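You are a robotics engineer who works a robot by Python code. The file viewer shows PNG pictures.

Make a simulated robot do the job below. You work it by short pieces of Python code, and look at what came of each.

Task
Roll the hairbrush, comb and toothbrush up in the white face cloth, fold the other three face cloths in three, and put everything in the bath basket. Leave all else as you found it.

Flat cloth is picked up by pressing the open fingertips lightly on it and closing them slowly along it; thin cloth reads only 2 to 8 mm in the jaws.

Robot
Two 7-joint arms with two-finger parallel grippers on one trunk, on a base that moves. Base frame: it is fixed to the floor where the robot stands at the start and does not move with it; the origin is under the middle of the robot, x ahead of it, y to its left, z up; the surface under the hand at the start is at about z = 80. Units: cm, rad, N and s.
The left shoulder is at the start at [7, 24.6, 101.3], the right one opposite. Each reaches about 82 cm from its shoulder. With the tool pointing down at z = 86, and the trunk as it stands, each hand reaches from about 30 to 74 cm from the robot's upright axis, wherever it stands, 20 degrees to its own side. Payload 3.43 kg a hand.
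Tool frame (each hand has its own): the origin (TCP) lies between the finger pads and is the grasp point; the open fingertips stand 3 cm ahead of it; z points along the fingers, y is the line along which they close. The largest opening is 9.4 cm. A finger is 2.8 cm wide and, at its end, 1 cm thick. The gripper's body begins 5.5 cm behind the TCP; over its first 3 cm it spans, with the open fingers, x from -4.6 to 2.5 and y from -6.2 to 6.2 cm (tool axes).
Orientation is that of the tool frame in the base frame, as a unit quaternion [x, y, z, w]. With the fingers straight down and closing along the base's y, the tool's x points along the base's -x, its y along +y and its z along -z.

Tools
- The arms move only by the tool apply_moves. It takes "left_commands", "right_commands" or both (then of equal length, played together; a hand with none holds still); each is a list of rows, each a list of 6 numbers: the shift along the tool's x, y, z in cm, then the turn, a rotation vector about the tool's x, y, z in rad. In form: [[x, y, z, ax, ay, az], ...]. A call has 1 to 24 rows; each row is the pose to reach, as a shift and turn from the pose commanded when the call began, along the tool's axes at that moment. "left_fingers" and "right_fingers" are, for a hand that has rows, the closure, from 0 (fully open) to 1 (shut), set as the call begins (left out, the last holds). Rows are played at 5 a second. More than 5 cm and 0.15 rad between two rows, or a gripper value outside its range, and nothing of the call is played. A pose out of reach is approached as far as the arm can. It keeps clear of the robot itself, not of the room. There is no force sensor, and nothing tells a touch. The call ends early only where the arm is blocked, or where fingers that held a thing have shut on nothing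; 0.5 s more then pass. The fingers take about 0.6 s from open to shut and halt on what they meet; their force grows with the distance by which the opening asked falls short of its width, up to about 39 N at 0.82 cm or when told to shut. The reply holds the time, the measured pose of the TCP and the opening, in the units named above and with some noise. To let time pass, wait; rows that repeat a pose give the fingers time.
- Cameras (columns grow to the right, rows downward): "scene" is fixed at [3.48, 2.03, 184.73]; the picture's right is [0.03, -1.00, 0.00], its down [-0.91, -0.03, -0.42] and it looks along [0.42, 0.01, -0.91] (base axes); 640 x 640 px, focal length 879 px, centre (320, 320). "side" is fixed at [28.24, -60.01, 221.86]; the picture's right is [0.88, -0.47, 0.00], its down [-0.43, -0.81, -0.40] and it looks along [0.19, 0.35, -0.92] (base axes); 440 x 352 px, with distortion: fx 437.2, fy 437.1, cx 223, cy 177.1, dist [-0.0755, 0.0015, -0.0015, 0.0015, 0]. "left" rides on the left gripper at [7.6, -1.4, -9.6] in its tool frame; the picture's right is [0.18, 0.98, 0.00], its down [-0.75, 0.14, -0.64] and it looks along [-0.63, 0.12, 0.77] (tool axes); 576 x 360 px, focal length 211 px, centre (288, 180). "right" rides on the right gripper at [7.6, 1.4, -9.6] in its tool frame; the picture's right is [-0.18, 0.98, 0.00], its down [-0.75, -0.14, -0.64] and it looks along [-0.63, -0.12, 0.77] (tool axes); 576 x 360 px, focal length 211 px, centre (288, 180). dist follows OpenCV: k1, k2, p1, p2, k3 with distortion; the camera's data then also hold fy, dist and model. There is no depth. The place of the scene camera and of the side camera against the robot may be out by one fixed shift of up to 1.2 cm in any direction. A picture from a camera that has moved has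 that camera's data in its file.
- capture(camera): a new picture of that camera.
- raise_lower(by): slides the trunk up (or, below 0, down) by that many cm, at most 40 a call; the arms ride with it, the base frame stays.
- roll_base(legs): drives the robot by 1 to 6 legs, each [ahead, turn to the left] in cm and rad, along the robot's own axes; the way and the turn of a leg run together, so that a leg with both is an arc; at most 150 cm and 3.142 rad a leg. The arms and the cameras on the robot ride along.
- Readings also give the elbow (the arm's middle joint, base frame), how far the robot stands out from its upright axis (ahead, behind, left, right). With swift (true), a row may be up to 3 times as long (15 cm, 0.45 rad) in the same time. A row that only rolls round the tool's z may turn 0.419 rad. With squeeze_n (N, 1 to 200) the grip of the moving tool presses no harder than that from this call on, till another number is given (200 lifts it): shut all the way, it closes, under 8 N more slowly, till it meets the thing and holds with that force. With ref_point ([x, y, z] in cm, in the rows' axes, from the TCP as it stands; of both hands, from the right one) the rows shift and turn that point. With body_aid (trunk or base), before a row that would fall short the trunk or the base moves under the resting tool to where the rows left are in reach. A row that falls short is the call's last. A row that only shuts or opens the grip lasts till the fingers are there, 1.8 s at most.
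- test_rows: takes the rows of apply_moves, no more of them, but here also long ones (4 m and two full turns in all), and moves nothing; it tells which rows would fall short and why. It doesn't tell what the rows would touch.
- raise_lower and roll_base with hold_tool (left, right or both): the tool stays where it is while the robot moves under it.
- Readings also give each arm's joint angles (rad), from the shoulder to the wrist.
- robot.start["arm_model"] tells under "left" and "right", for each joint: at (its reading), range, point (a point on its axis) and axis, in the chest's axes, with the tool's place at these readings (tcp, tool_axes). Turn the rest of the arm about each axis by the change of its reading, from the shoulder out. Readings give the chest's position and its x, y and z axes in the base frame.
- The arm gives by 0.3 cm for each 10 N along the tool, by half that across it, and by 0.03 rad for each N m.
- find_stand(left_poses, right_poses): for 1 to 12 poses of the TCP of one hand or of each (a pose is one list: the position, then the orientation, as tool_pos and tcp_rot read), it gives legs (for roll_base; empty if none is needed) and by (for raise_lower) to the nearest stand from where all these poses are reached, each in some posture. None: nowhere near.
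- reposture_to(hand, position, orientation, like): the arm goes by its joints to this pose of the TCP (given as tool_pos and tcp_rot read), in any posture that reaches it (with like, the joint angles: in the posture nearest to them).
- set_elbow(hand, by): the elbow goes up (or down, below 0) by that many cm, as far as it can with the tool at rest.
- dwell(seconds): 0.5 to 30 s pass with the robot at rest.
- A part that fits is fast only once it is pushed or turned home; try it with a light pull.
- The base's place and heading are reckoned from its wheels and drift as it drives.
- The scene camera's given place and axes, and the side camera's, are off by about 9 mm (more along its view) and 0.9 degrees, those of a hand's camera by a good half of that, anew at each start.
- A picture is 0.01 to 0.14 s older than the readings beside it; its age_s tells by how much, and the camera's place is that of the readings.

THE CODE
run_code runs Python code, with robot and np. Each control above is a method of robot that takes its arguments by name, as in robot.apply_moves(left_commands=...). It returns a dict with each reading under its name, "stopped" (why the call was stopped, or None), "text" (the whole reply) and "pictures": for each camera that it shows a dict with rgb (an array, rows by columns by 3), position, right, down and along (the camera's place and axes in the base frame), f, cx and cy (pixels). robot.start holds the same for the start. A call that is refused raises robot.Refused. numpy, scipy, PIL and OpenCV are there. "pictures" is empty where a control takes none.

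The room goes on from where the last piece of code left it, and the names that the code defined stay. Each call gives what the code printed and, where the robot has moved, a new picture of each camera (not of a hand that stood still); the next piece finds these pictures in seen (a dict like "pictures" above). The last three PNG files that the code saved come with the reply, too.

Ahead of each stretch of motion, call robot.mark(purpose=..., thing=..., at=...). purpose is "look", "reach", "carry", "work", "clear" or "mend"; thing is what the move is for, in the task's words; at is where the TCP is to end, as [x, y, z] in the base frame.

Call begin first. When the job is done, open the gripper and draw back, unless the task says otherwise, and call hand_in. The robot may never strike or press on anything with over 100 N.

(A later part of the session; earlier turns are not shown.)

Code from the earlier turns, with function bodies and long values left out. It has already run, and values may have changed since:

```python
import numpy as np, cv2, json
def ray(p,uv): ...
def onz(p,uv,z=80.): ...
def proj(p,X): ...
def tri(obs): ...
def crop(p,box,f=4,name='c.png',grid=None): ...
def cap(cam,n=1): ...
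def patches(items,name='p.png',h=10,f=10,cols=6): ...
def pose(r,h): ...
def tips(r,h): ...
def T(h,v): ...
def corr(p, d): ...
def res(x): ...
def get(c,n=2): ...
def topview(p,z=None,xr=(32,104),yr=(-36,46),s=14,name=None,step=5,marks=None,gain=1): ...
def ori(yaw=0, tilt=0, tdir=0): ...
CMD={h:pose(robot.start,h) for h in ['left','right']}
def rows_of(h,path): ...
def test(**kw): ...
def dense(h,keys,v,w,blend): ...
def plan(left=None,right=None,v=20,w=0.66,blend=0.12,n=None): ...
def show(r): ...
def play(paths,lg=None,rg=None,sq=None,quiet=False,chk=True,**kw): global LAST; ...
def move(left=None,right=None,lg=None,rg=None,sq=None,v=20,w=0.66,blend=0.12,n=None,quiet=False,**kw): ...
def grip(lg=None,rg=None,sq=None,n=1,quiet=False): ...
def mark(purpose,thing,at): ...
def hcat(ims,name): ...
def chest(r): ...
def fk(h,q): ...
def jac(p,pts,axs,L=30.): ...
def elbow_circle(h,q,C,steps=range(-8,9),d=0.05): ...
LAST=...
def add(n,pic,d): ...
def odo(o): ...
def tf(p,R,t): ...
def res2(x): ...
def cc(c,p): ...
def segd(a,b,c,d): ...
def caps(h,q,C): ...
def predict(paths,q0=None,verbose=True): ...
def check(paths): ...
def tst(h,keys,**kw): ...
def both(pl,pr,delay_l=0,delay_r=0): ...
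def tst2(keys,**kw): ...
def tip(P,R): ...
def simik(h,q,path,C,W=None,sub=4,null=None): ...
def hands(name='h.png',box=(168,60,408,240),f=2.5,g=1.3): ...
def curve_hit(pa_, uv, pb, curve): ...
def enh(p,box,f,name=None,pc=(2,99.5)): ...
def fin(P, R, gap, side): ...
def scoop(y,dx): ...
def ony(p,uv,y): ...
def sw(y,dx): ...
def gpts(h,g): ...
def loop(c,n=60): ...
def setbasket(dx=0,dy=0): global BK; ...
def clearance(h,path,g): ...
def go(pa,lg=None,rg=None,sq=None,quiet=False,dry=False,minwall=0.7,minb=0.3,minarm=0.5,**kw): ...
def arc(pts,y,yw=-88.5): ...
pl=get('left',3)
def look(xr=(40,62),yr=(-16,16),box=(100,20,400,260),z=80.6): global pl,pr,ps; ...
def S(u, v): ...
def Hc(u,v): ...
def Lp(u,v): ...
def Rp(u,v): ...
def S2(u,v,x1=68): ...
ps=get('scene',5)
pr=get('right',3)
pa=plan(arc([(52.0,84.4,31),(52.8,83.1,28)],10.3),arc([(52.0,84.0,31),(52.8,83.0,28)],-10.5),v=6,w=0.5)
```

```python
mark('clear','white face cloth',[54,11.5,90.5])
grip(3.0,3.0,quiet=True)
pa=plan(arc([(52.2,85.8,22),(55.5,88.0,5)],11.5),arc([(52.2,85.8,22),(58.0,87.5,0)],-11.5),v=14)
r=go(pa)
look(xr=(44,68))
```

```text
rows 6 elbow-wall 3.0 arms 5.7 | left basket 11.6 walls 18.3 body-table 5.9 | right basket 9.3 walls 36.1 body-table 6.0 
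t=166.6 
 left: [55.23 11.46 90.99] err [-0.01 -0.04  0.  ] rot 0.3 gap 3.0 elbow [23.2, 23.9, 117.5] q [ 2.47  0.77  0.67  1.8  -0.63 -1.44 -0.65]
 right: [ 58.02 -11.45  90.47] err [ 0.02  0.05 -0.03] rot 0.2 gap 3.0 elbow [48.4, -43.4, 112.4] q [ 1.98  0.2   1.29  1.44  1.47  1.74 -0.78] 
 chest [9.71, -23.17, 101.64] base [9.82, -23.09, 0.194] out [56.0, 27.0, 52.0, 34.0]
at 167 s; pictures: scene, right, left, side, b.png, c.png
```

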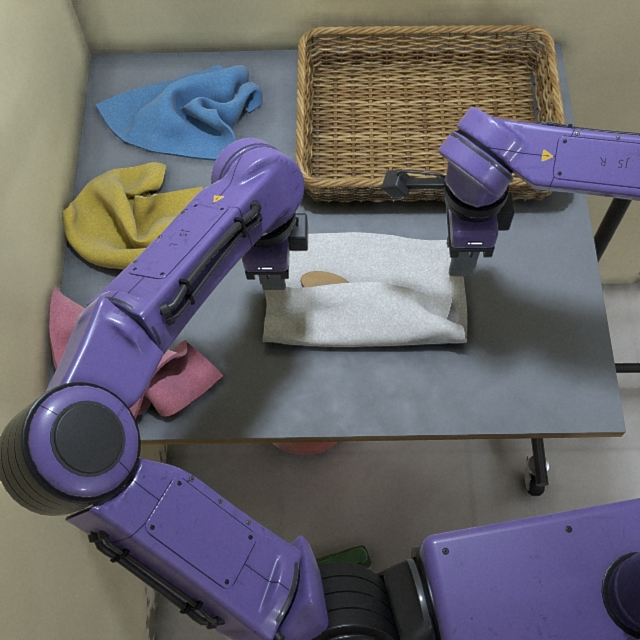

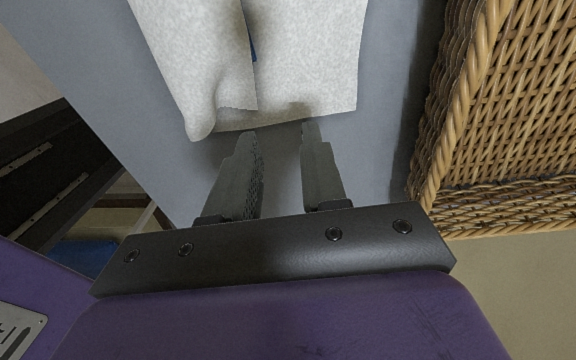

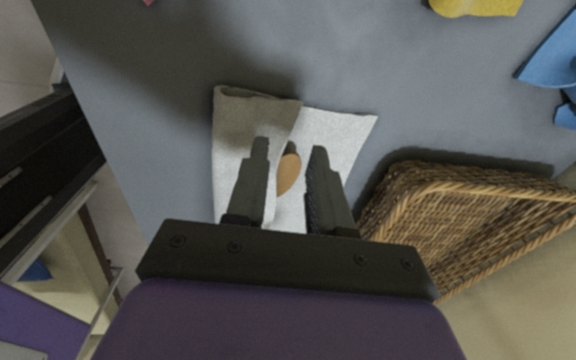

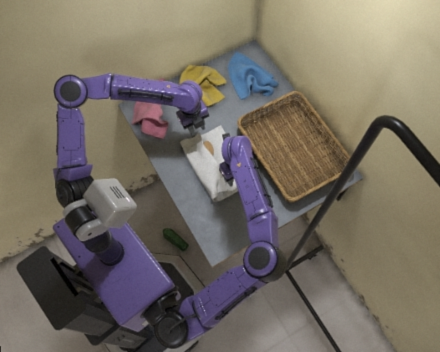

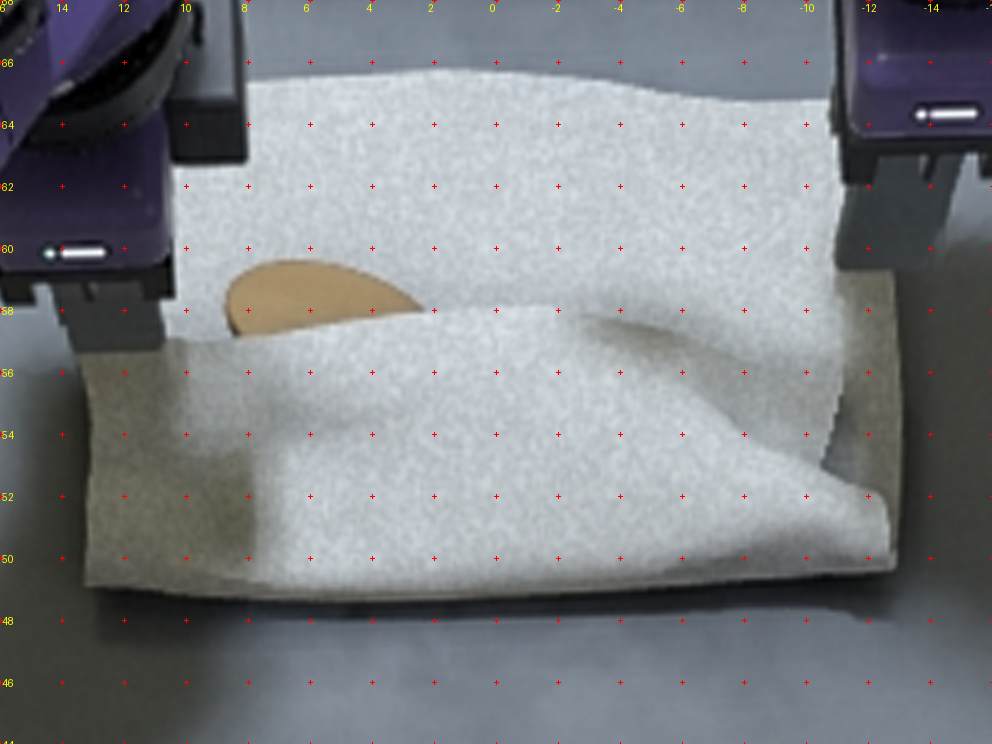

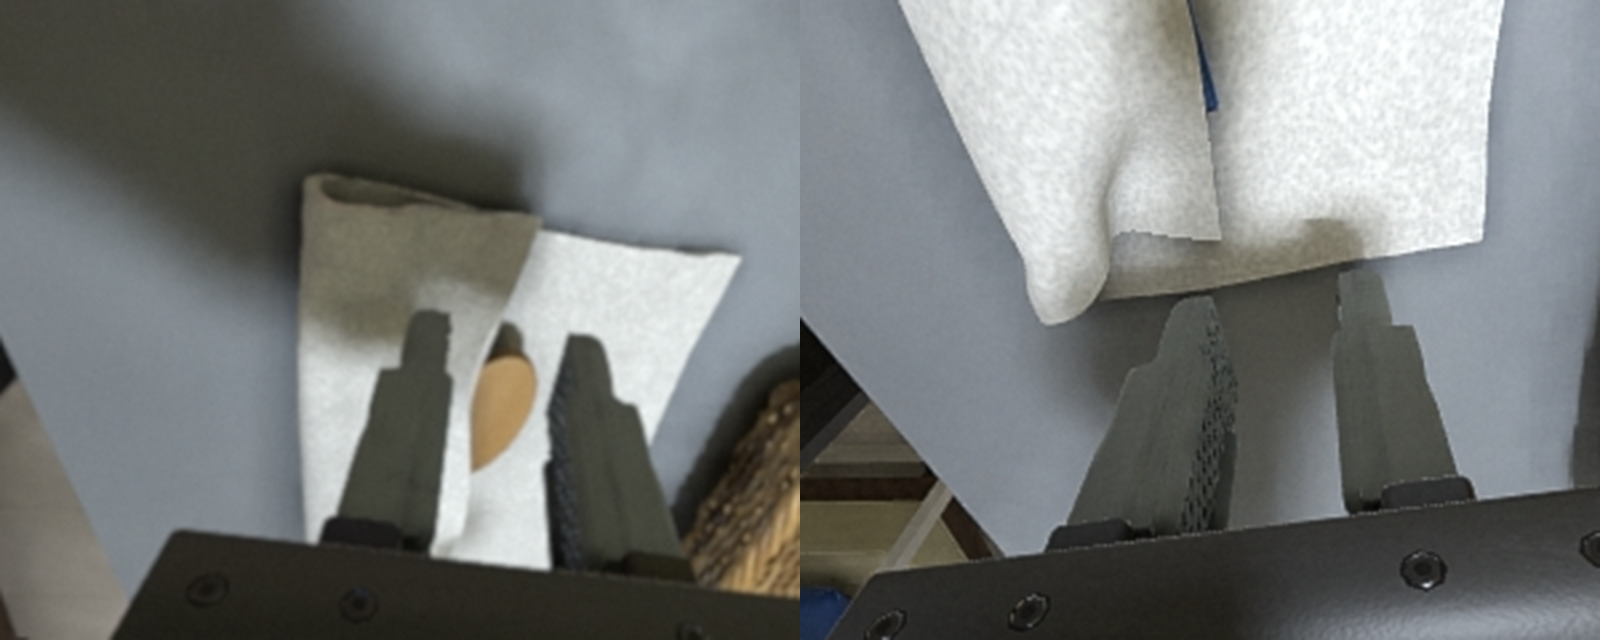

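```python
enh(pl,(240,90,340,240),7,'a.png');enh(pr,(180,0,300,150),7,'c.png');enh(ps,(270,255,470,355),6,'b.png')
print('comb R',onz(pr,Hc(1217,108),80.6),onz(pr,Hc(1197,25),80.6))
print('head far',onz(ps,S2(295,260),83.0),'head left',onz(ps,S2(225,305),82.8),'head right',onz(ps,S2(425,310),82.8))
print('flap corner R',tri([(pr,Hc(1221,240)),(ps,S2(843,360))]))
```

```text
comb R [56.59 -7.16 80.6 ] [56.54 -5.04 80.6 ]
head far [58.31  6.39 83.  ] head left [57.   8.6 82.8] head right [56.84  2.29 82.8 ]
flap corner R (array([ 55.92, -11.  ,  81.45]), array([0.08, 0.08]))
at 167 s; pictures: a.png, c.png, b.png
```

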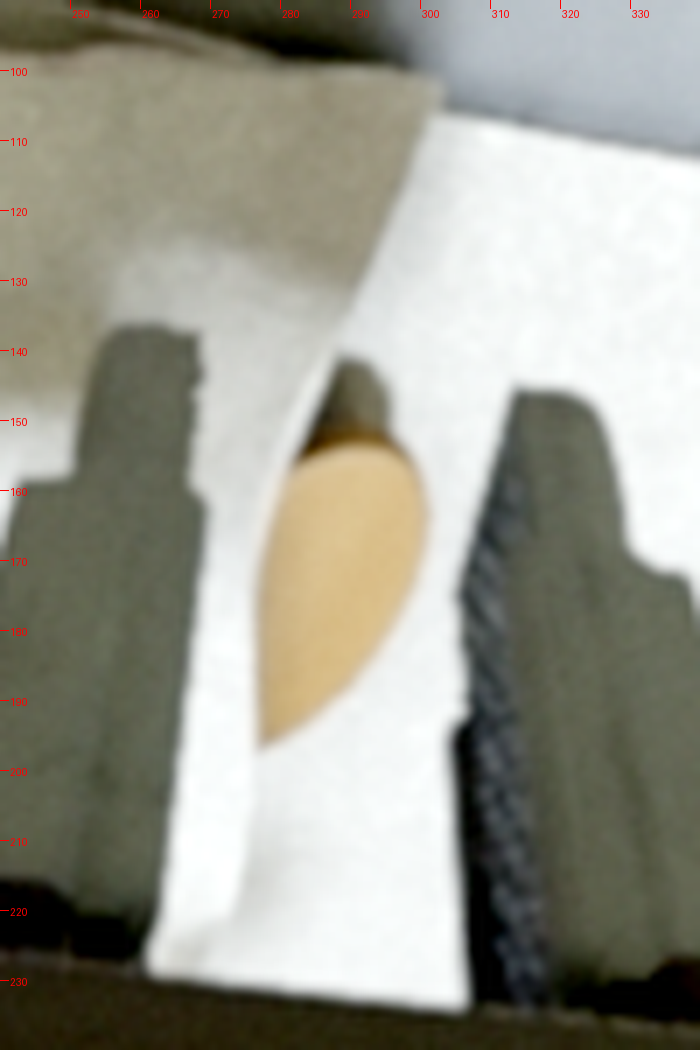

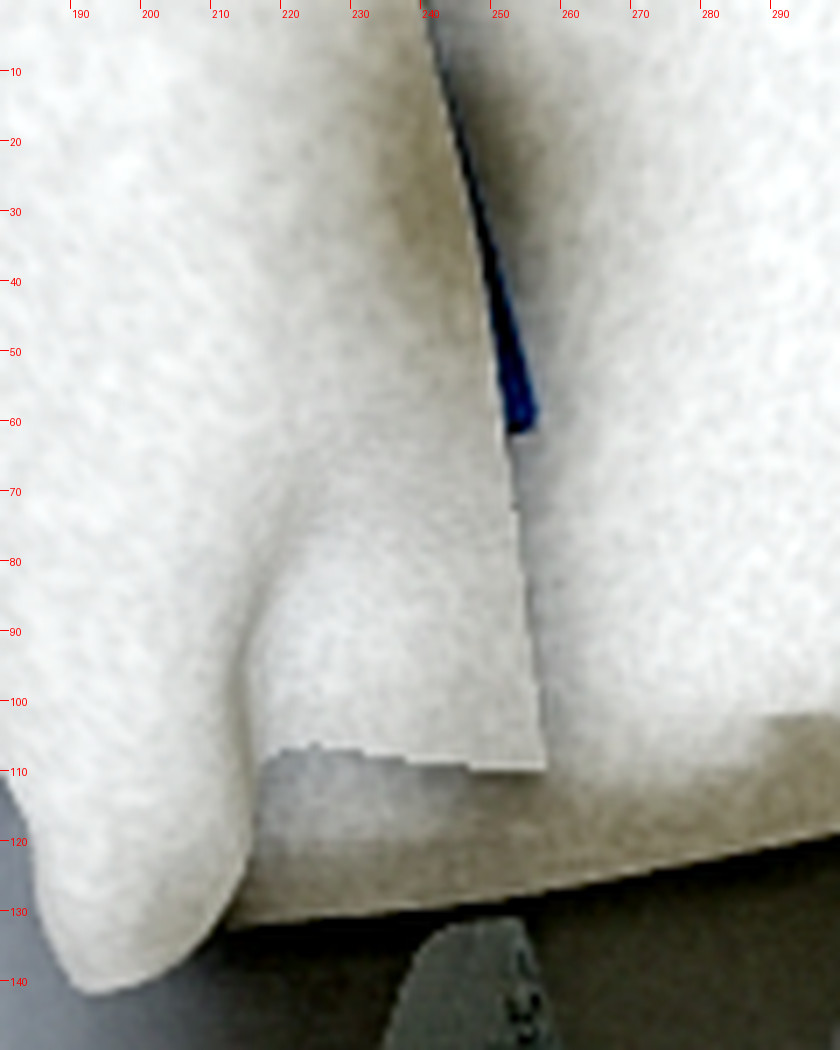

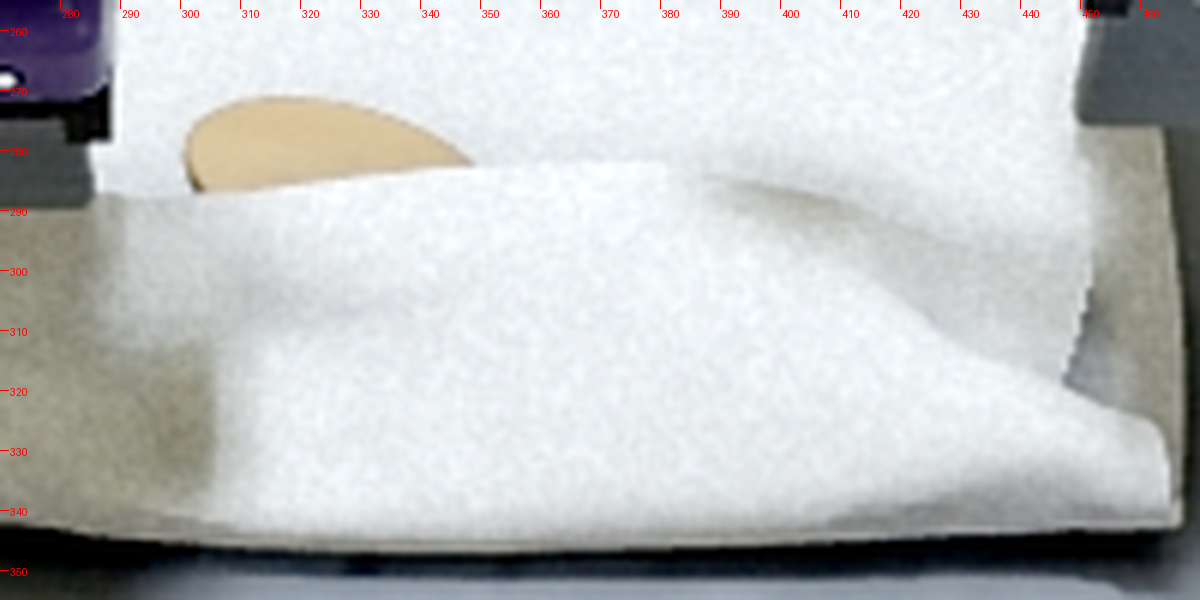

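```python
def rake(x,b,y=4.3,g=5.5,z0=80.47): 
    R=ori(-88.5,b,180); return fin([x,y,z0+np.sin(np.radians(b))],R,g,1)
mark('reach','hairbrush',rake(59.3,38)[0])
pL=[tip([58.5,7.0,87.5],ori(-88.5,20,180)),rake(59.8,34,z0=82.0),rake(59.3,38)]
pR=[tip([63.3,-11.5,84.0],ori(-135))]
pa=plan(pL,pR,v=14)
w=go(pa,5.5,2.8,dry=True)
import copy
sav=dict(CMD)
pa2=plan(pL+[rake(56.5,47),rake(53.9,52)],pR,v=14)
w=go(pa2,5.5,2.8,dry=True);predict(pa2)
```

```text
rows 8 elbow-wall 9.2 arms 3.0 | left basket 2.3 walls 18.8 body-table 3.3 | right basket 3.2 walls 27.7 body-table 8.0 
rows 10 elbow-wall 9.2 arms 2.1 | left basket 2.8 walls 18.8 body-table 2.5 | right basket 3.2 walls 27.7 body-table 8.0 
rows 10 wall 9.2 arms 2.1 wrist-cam low 84.2 body
  left end q [ 1.94  0.1   0.53  0.96  0.71 -2.67 -0.21] elbow [ 38.83   9.19 109.61] margin 0.19 j6 min|j6| 1.48 err 0.00
  right end q [ 1.88  0.14  1.26  1.24  1.42  1.72 -0.1 ] elbow [ 49.12 -41.72 109.58] margin 0.55 j2 min|j6| 1.72 err 0.00
at 167 s; pictures: scene, side
```

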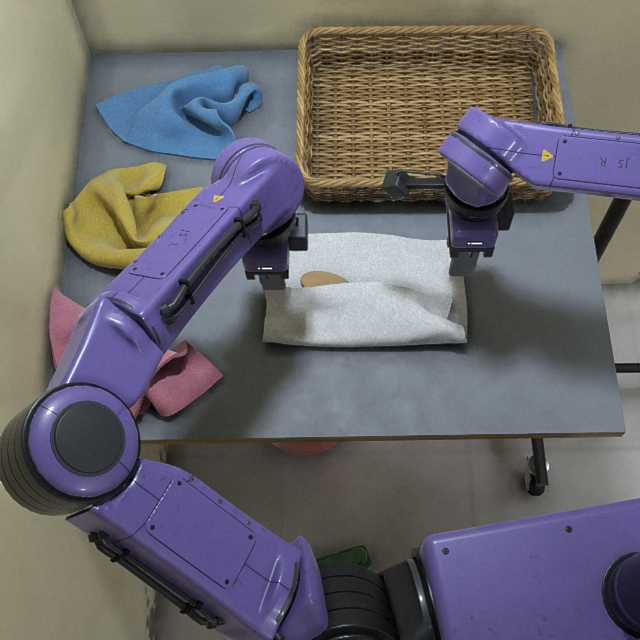

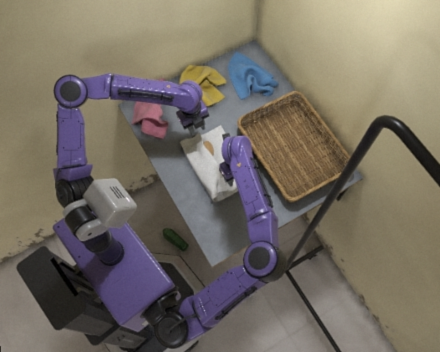

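```python
G=6.2
pL=[tip([58.5,7.0,87.8],ori(-88.5,20,180)),rake(59.9,34,g=G,z0=82.0),rake(59.3,39,g=G)]
pa=plan(pL,pR,v=14)
go(pa,G,2.8,quiet=True)
mark('mend','hairbrush',rake(55.8,49,g=G)[0])
pa=plan([rake(55.8,49,g=G)],None,v=4,w=0.3)
r=go(pa)
look(xr=(44,68),box=(60,0,420,260))
```

```text
rows 8 elbow-wall 9.2 arms 3.0 | left basket 2.5 walls 18.8 body-table 3.2 | right basket 3.2 walls 27.7 body-table 8.0 
rows 6 elbow-wall 23.7 arms 3.0 | left basket 2.5 walls 22.8 body-table 2.7 
t=170.5 
 left: [56.06  4.2  85.56] err [ 0.03 -0.02  0.03] rot 0.3 gap 6.18 elbow [39.0, 8.8, 109.3] q [ 1.93  0.08  0.54  0.9   0.68 -2.65 -0.24]
 right: [ 63.39 -11.44  86.94] err [ 0.09  0.06 -0.06] rot 0.4 gap 2.7 elbow [49.1, -41.6, 109.5] q [ 1.88  0.14  1.26  1.23  1.43  1.73 -0.11] 
 chest [9.74, -23.16, 101.51] base [9.82, -23.09, 0.194] out [70.0, 27.0, 33.0, 33.0]
at 172 s; pictures: scene, right, left, side, b.png, c.png
```

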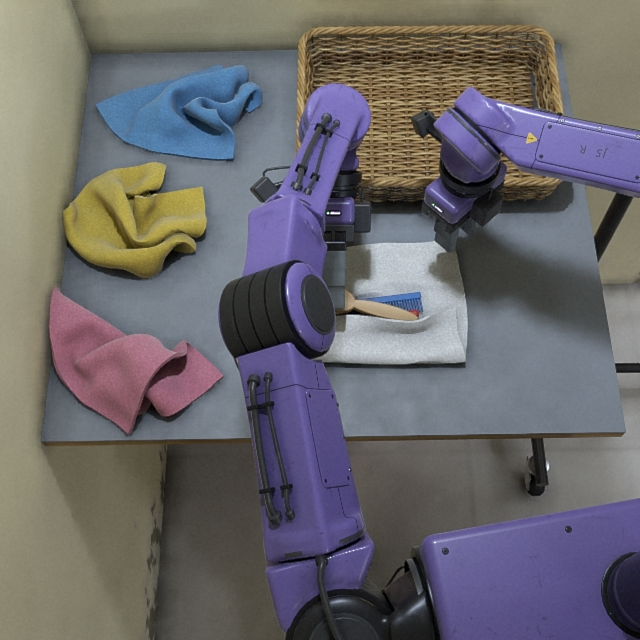

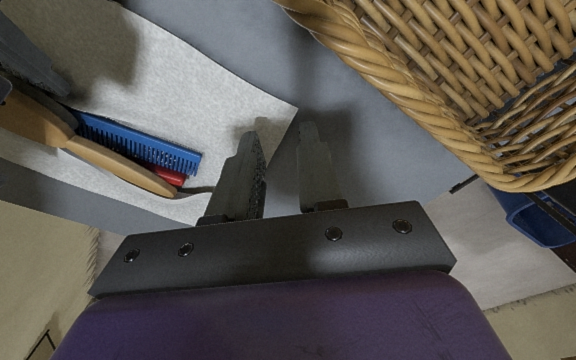

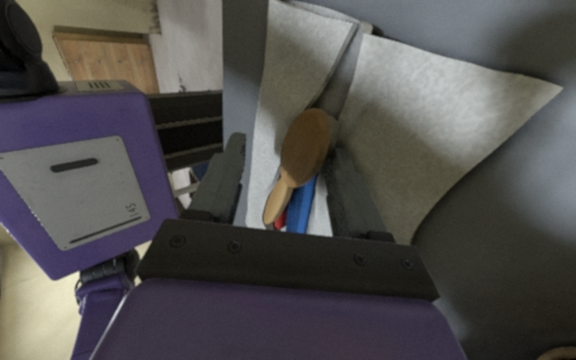

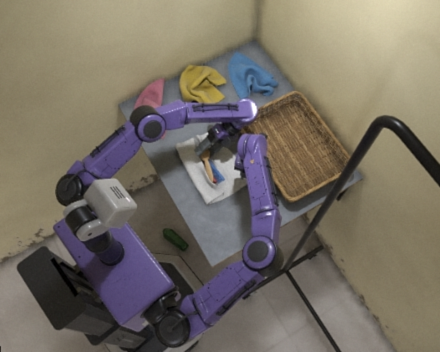

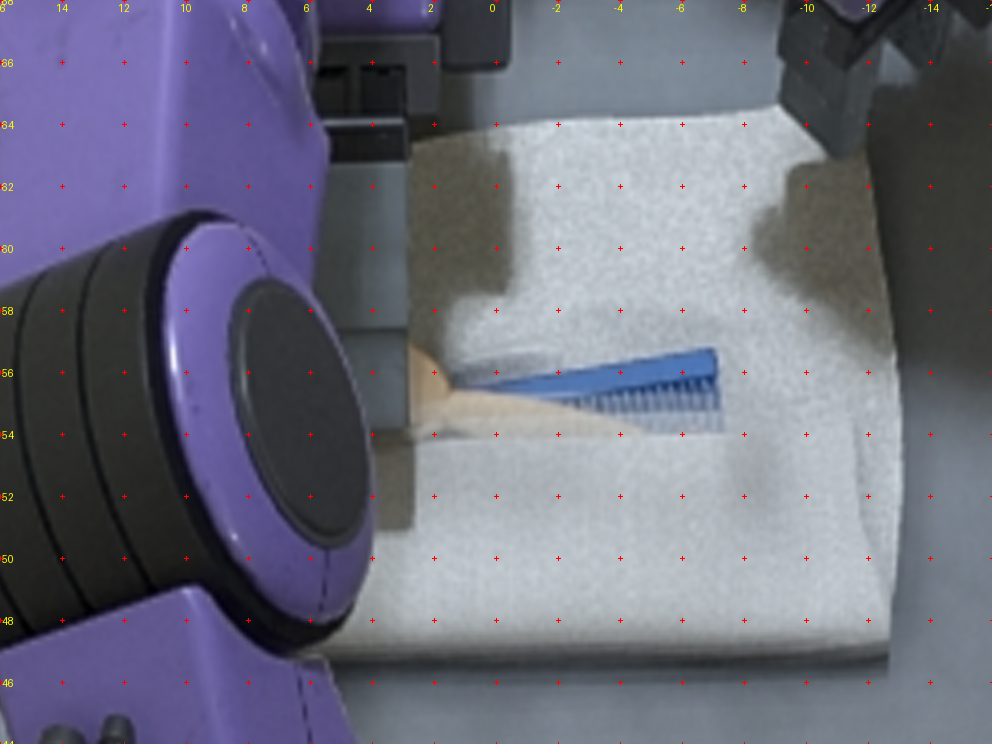

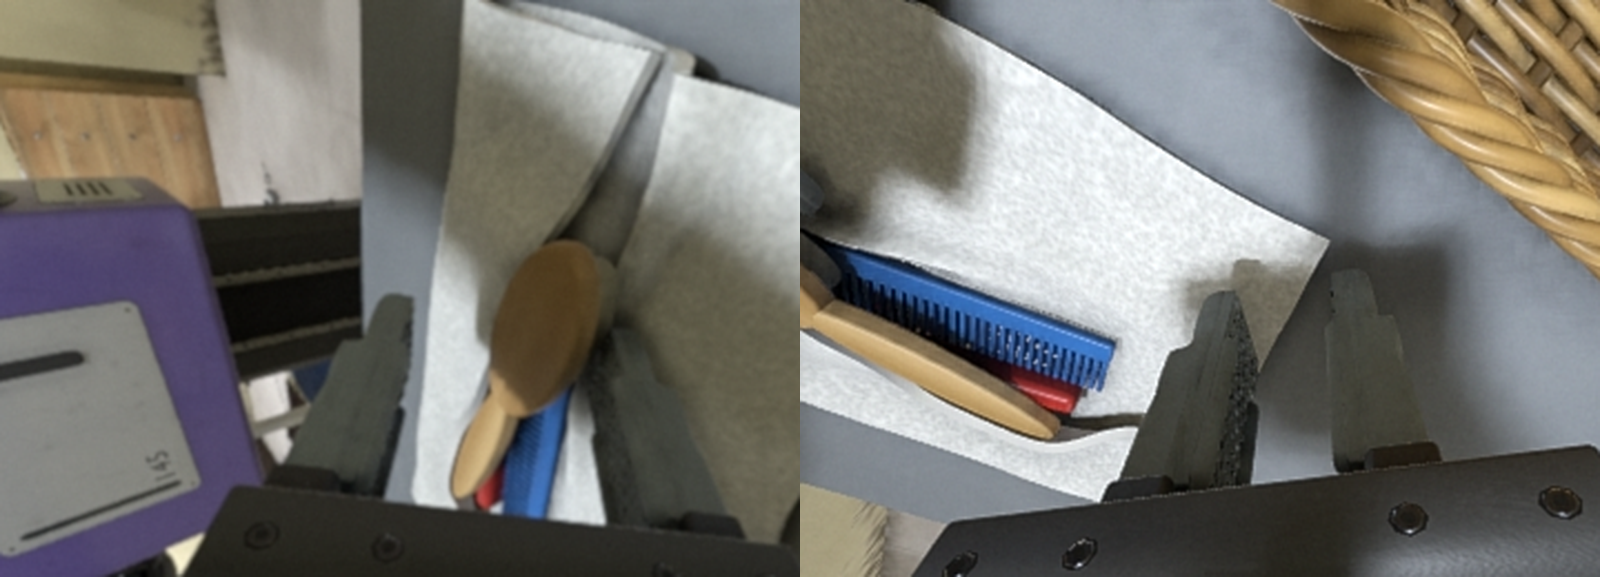

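```python
crop(pl,(230,0,420,240),5,'a.png',10);crop(pr,(0,60,240,240),5,'c.png',10);pd=get('side',4);enh(pd,(165,125,250,210),10,'b.png')
print('far-left corner',onz(pl,(563,88),80.3),'far right',onz(pr,(298,108),80.3))
```

```text
far-left corner [63.06 12.69 80.3 ] far right [ 65.31 -11.74  80.3 ]
at 172 s; pictures: a.png, c.png, b.png
```

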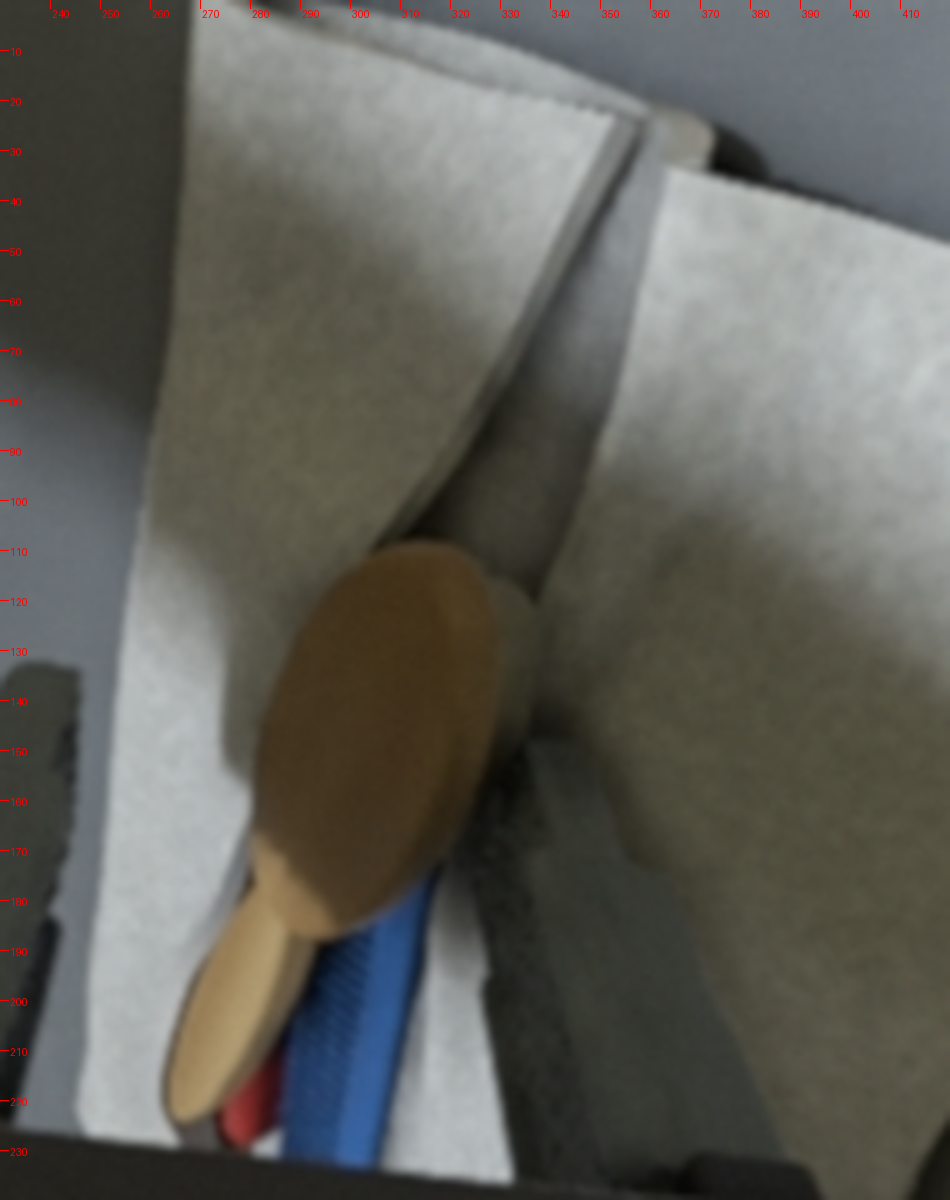

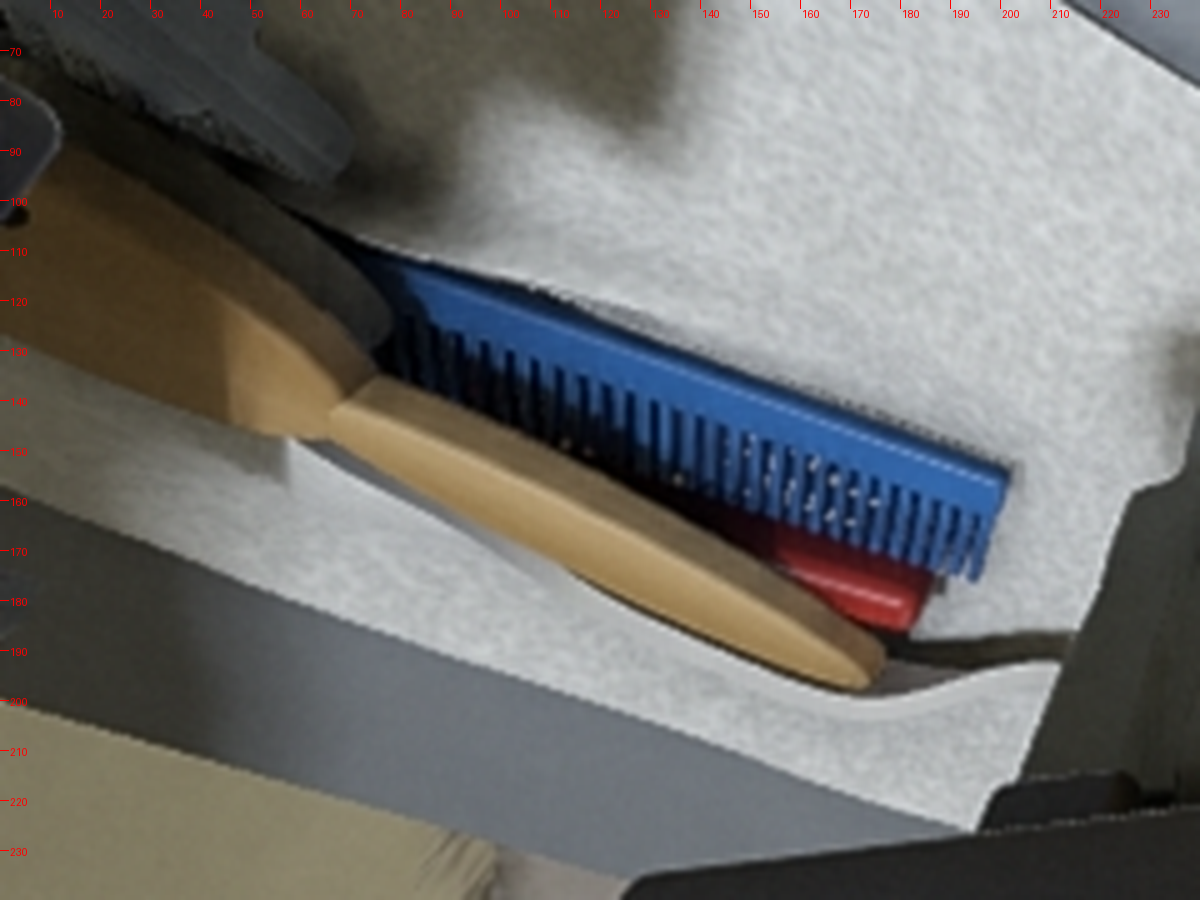

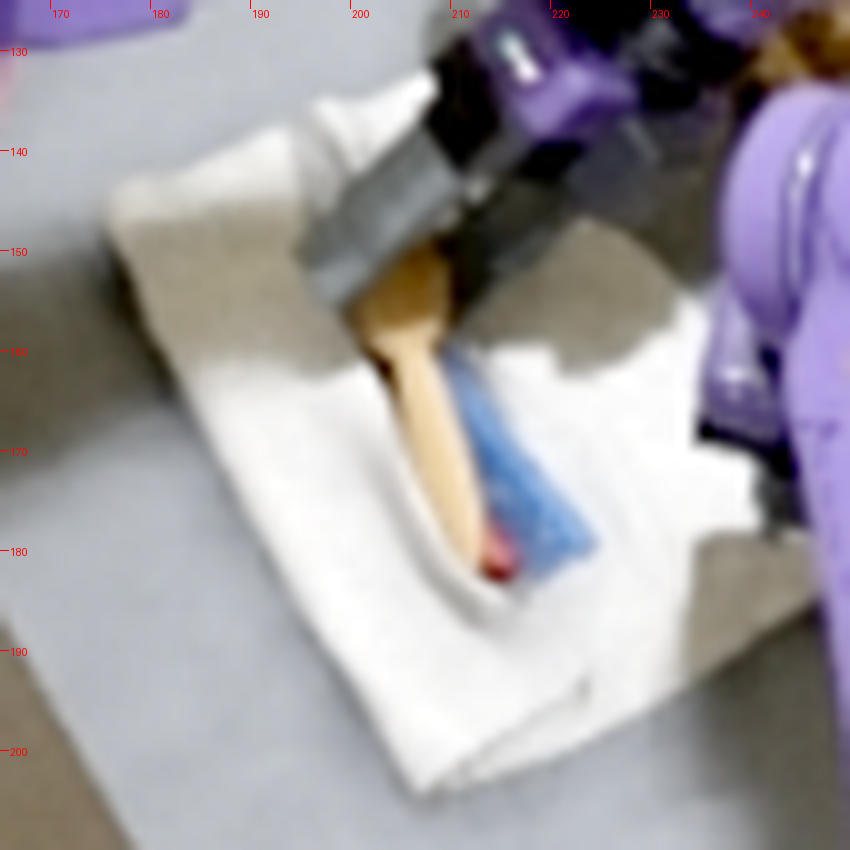

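```python
mark('mend','white face cloth',rake(58.3,42,g=G,z0=80.0)[0])
pa=plan([rake(56.1,48,g=G,z0=80.0),rake(58.3,43,g=G,z0=80.0),rake(58.8,40,g=G,z0=82.0)],None,v=5,w=0.3,blend=0.05)
go(pa,quiet=True)
mark('reach','white face cloth',[55.5,10.9,86.5])
pa=plan([tip([57.5,7.5,86.5],ori(-88.5,18,180)),tip([55.5,10.9,83.8],ori(-88.5,3,180))],[tip([59,-11.2,84.8],ori(-112)),tip([55.0,-10.4,83.8],ori(-88.5,3,180))],v=14)
r=go(pa,1.5,1.5)
look(xr=(44,68),box=(140,20,440,240))
```

```text
rows 6 elbow-wall 23.7 arms 3.0 | left basket 2.1 walls 22.6 body-table 2.4 
rows 8 elbow-wall 10.6 arms 3.2 | left basket 3.9 walls 19.1 body-table 5.0 | right basket 3.7 walls 28.4 body-table 7.7 
t=176.1 
 left: [55.65 10.83 86.8 ] err [-0.01 -0.07  0.  ] rot 0.3 gap 1.7 elbow [26.8, 22.6, 116.0] q [ 2.32  0.69  0.69  1.7  -0.56 -1.49 -0.66]
 right: [ 55.17 -10.29  86.71] err [ 0.01  0.11 -0.09] rot 0.3 gap 1.41 elbow [49.0, -42.6, 110.5] q [ 1.91  0.17  1.29  1.49  1.47  1.69 -0.68] 
 chest [9.73, -23.16, 101.53] base [9.82, -23.09, 0.194] out [59.0, 27.0, 50.0, 34.0]
at 176 s; pictures: scene, right, left, side, b.png, c.png
```

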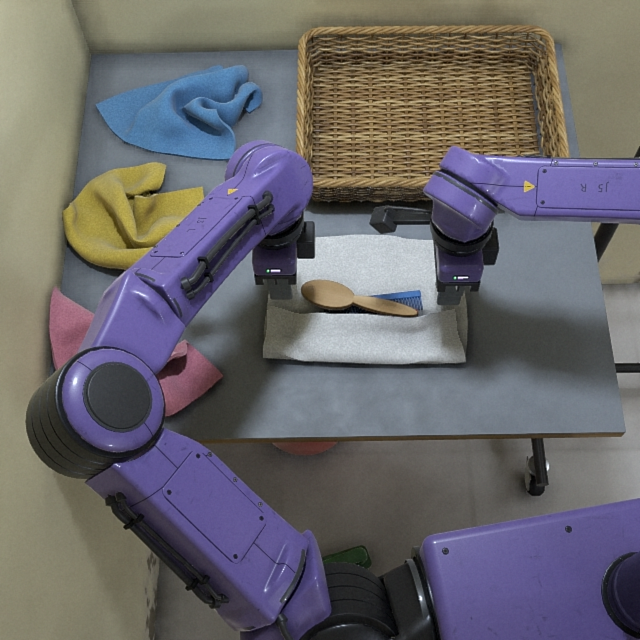

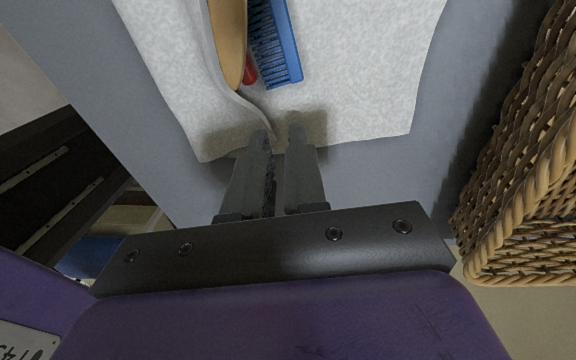

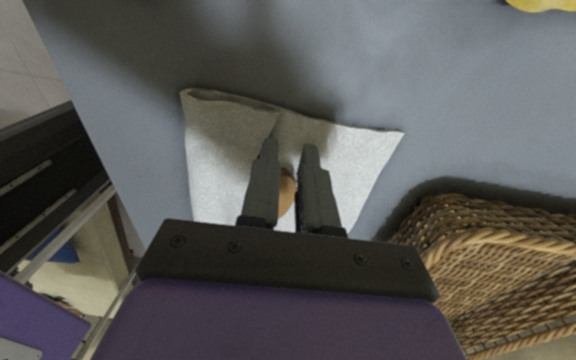

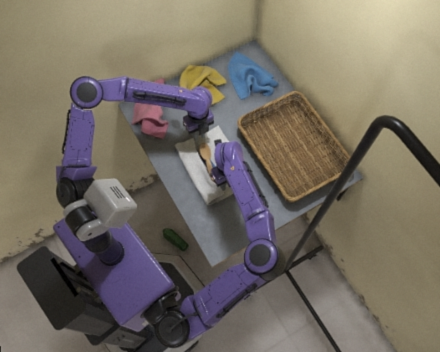

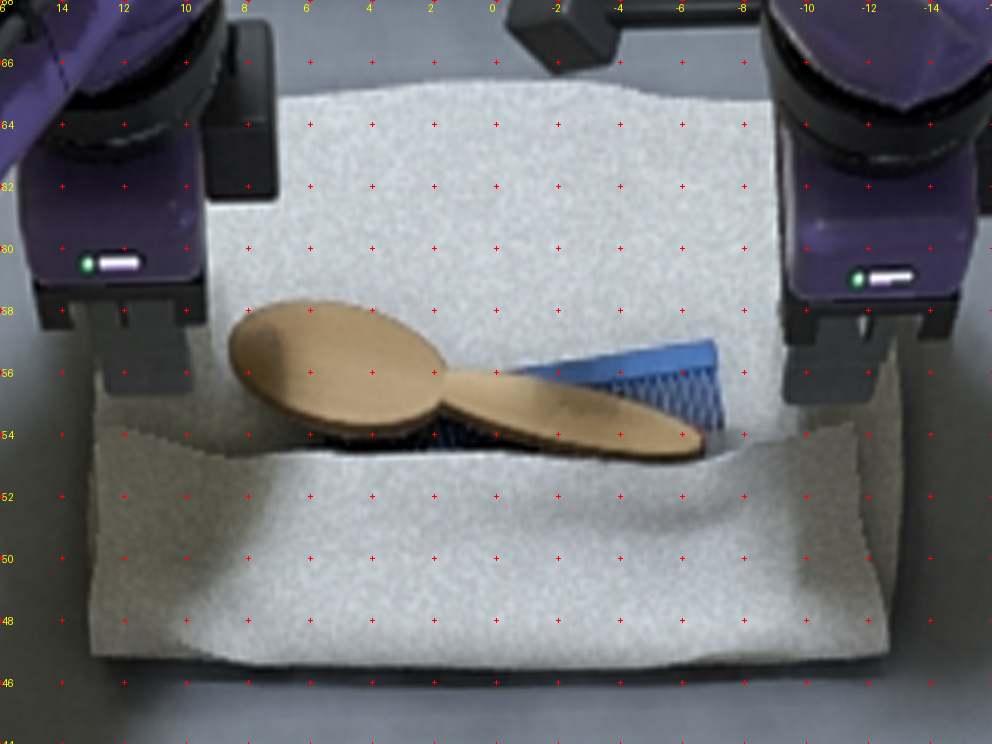

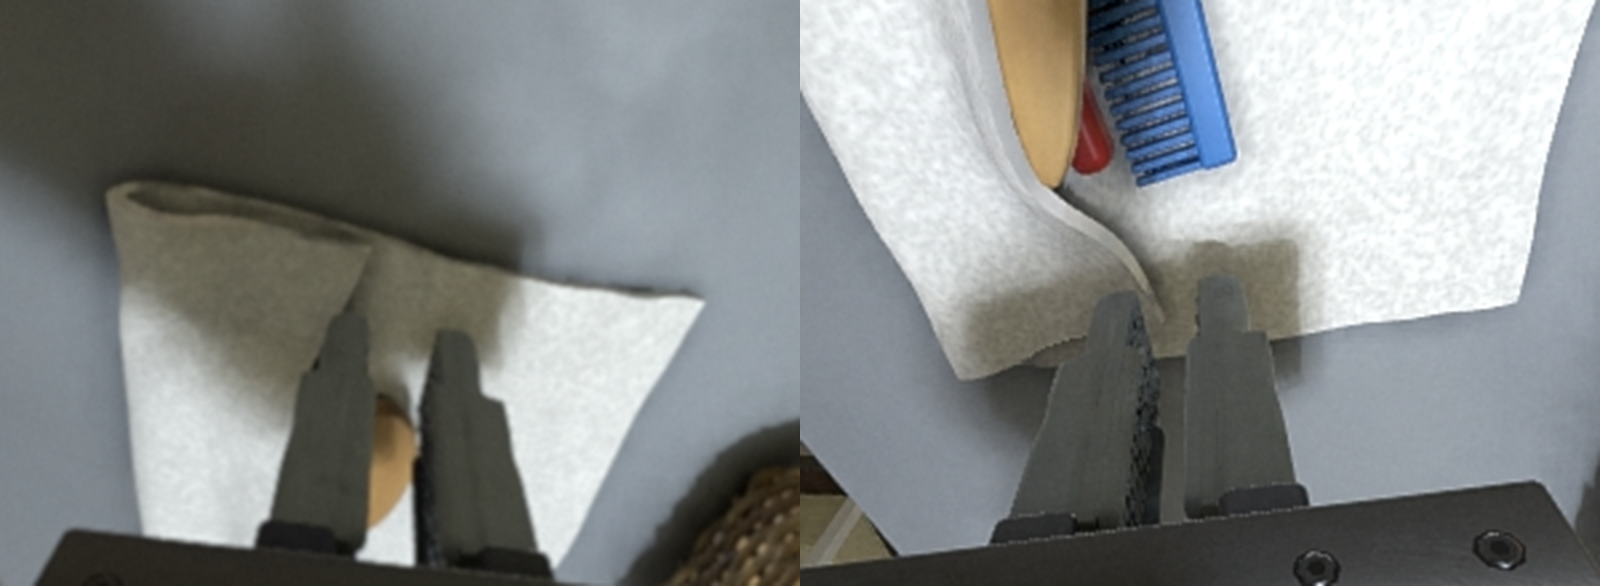

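```python
def stroke(x,t,z=80.27): return ([tip([x,11.0,z],ori(-88.5,t,180))],[tip([x,-10.2,z],ori(-88.5,t,180))])
mark('mend','white face cloth',[51.2,11.0,83.3])
l,r_=stroke(54.1,7,81.6);l2,r2=stroke(54.1,7)
go(plan(l+l2,r_+r2,v=7,blend=0.08),1.0,1.0,200,quiet=True)
show(LAST)
go(plan(*stroke(52.6,3.2),n=2),5.2,5.2,quiet=True)
show(LAST)
r=go(plan(*stroke(51.1,2.0),n=2),9.4,9.4)
look(xr=(38,68),box=(110,20,440,240))
```

```text
rows 4 elbow-wall 9.9 arms 5.5 | left basket 8.9 walls 19.0 body-table 4.0 | right basket 9.3 walls 37.3 body-table 4.0 
t=177.4 
 left: [54.49 11.01 83.5 ] err [0.02 0.01 0.25] rot 0.7 gap 1.0 elbow [27.7, 22.6, 115.0] q [ 2.27  0.68  0.67  1.7  -0.57 -1.47 -0.68]
 right: [ 54.51 -10.15  83.39] err [0.04 0.05 0.14] rot 0.1 gap 1.0 elbow [49.5, -42.3, 108.3] q [ 1.83  0.17  1.28  1.47  1.48  1.66 -0.69] 
 chest [9.67, -23.19, 101.55] base [9.82, -23.09, 0.194] out [59.0, 27.0, 49.0, 34.0] 
rows 2 elbow-wall 8.5 arms 5.6 | left basket 10.0 walls 18.9 body-table 3.9 | right basket 10.3 walls 38.8 body-table 3.9 
t=178.5 
 left: [52.85 10.95 83.51] err [ 0.08 -0.05  0.24] rot 0.4 gap 5.14 elbow [25.6, 23.9, 115.4] q [ 2.33  0.74  0.63  1.83 -0.67 -1.39 -0.65]
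 right: [ 52.86 -10.21  83.41] err [ 0.09 -0.01  0.14] rot 0.3 gap 5.22 elbow [49.5, -42.9, 108.9] q [ 1.85  0.19  1.29  1.58  1.43  1.61 -0.57] 
 chest [9.7, -23.2, 101.53] base [9.83, -23.08, 0.194] out [56.0, 27.0, 51.0, 34.0] 
rows 2 elbow-wall 7.7 arms 5.5 | left basket 10.5 walls 18.8 body-table 4.0 | right basket 10.9 walls 40.0 body-table 4.0 
t=179.6 
 left: [51.24 10.88 83.5 ] err [ 0.04 -0.12  0.23] rot 0.4 gap 9.32 elbow [24.1, 24.7, 115.5] q [ 2.39  0.79  0.6   1.91 -0.72 -1.36 -0.62]
 right: [ 51.32 -10.19  83.41] err [0.12 0.01 0.14] rot 0.1 gap 9.4 elbow [49.3, -42.9, 109.3] q [ 1.87  0.18  1.29  1.64  1.42  1.6  -0.5 ] 
 chest [9.69, -23.21, 101.54] base [9.83, -23.08, 0.194] out [54.0, 27.0, 52.0, 34.0]
at 180 s; pictures: scene, right, left, side, b.png, c.png
```

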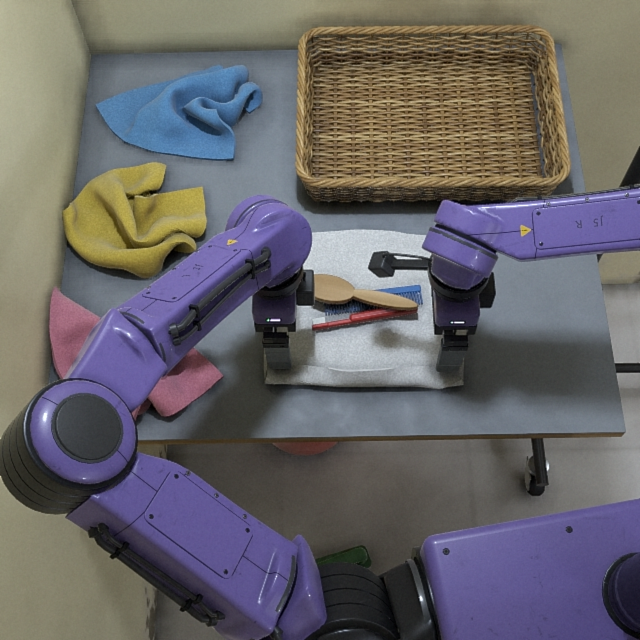

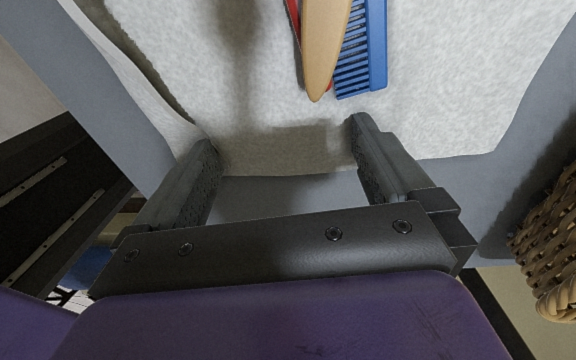

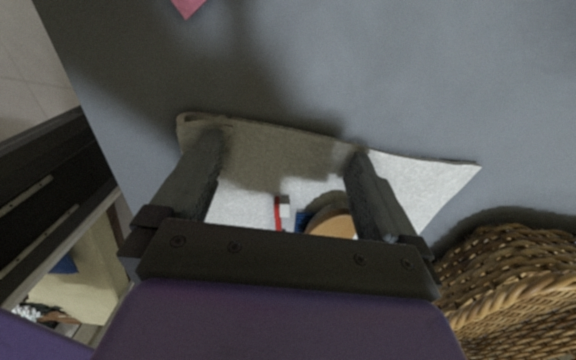

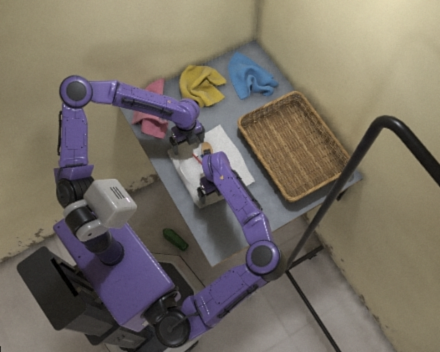

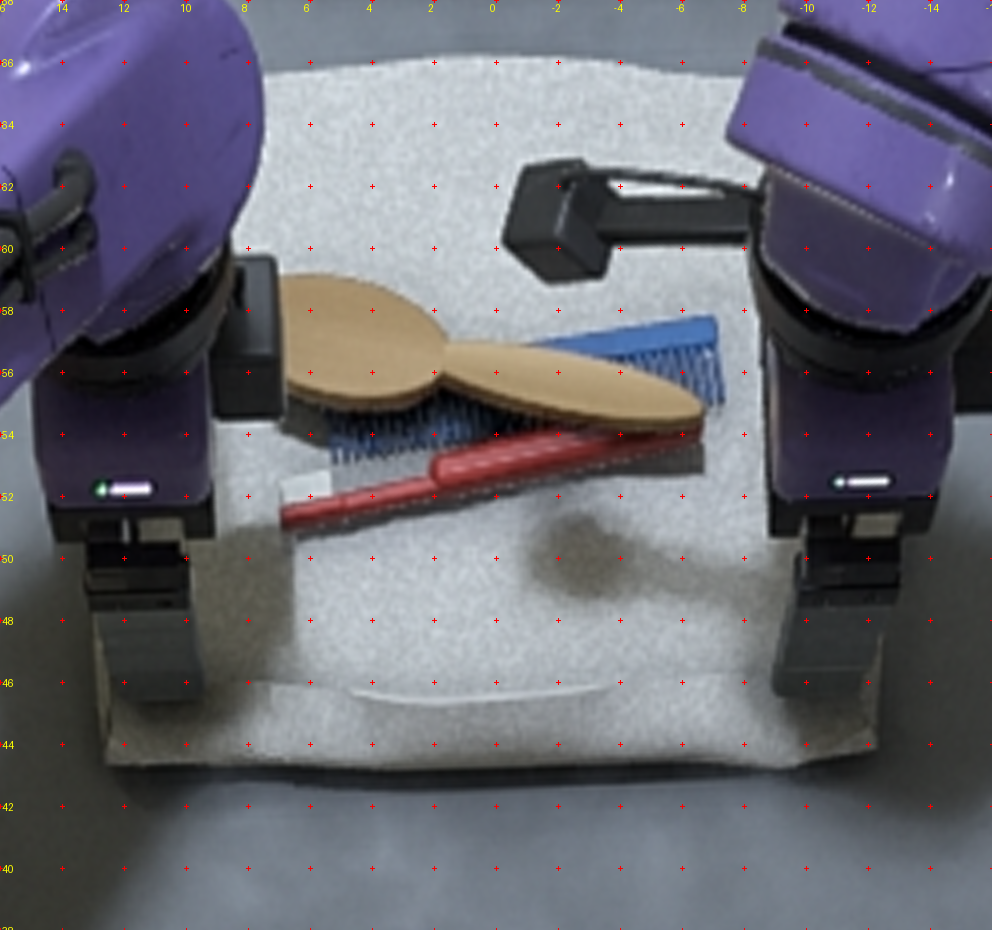

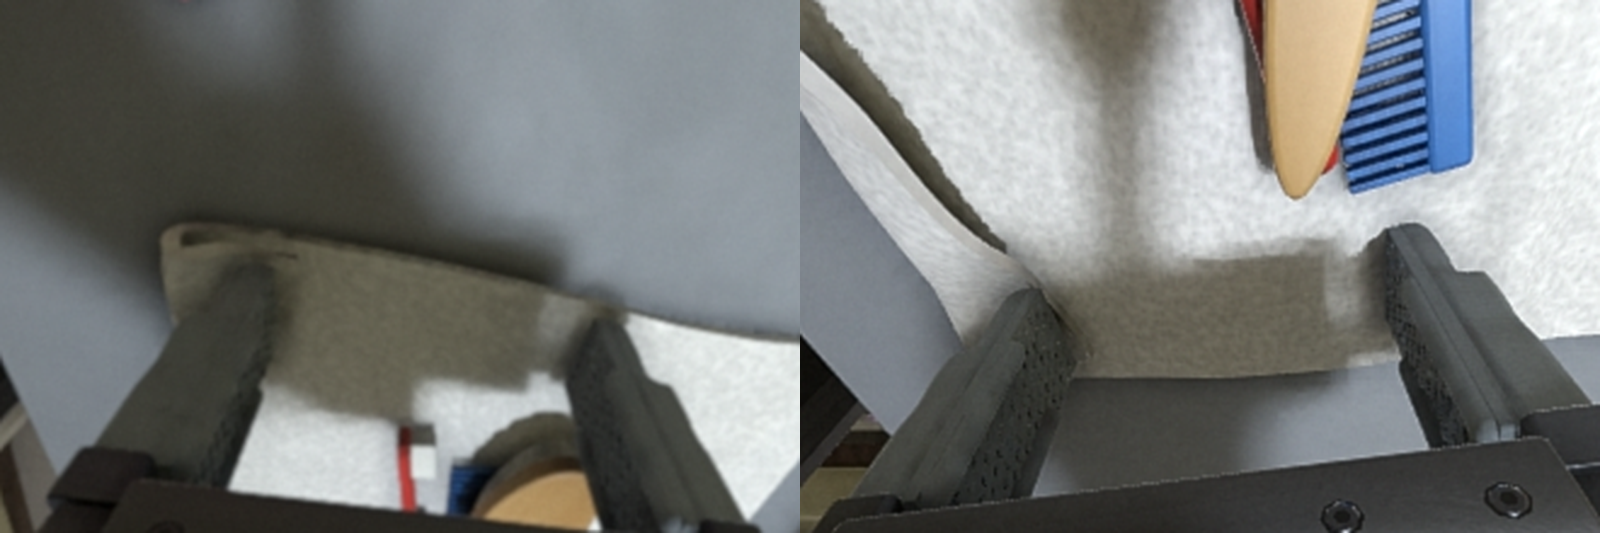

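```python
cL=onz(pl,(481,166),80.33);cR=onz(pr,(494,151),80.33);print(cL,cR)
def cpinch(c,inward_deg,yaw,z=80.1,gap=2.8,inset=0.5):
    d=np.array([np.cos(np.radians(inward_deg)),np.sin(np.radians(inward_deg))]);q=np.array(c[:2])+d*(inset+gap/2)
    return tip([q[0],q[1],z],ori(yaw))
mark('reach','white face cloth',cpinch(cL,-135,-45)[0])
go(plan(*stroke(50.9,0,83.0),v=12),quiet=True)
pa=plan([tip([57,11.4,84.6],ori(-68)),cpinch(cL,-135,-45,z=82.3)],[tip([57,-10.8,84.6],ori(-110)),cpinch(cR,135,-135,z=82.3)],v=16)
r=go(pa,2.8,2.8)
look(xr=(38,68),box=(140,20,440,240))
```

```text
[65.32 13.42 80.33] [ 65.66 -12.48  80.33]
rows 3 elbow-wall 7.3 arms 5.5 | left basket 11.5 walls 18.8 body-table 4.8 | right basket 11.9 walls 40.0 body-table 4.8 
rows 8 elbow-wall 7.5 arms 5.7 | left basket 4.6 walls 18.8 body-table 6.3 | right basket 0.1 walls 26.7 body-table 6.3 
Traceback (most recent call last):
  File "code96", line 8, in <module>
    r=go(pa,2.8,2.8)
  File "code50", line 39, in go
    if not ok: raise RuntimeError('not clear')
               ^^^^^^^^^^^^^^^^^^^^^^^^^^^^^^^
RuntimeError: not clear
at 181 s; pictures: scene, right, left, side
```

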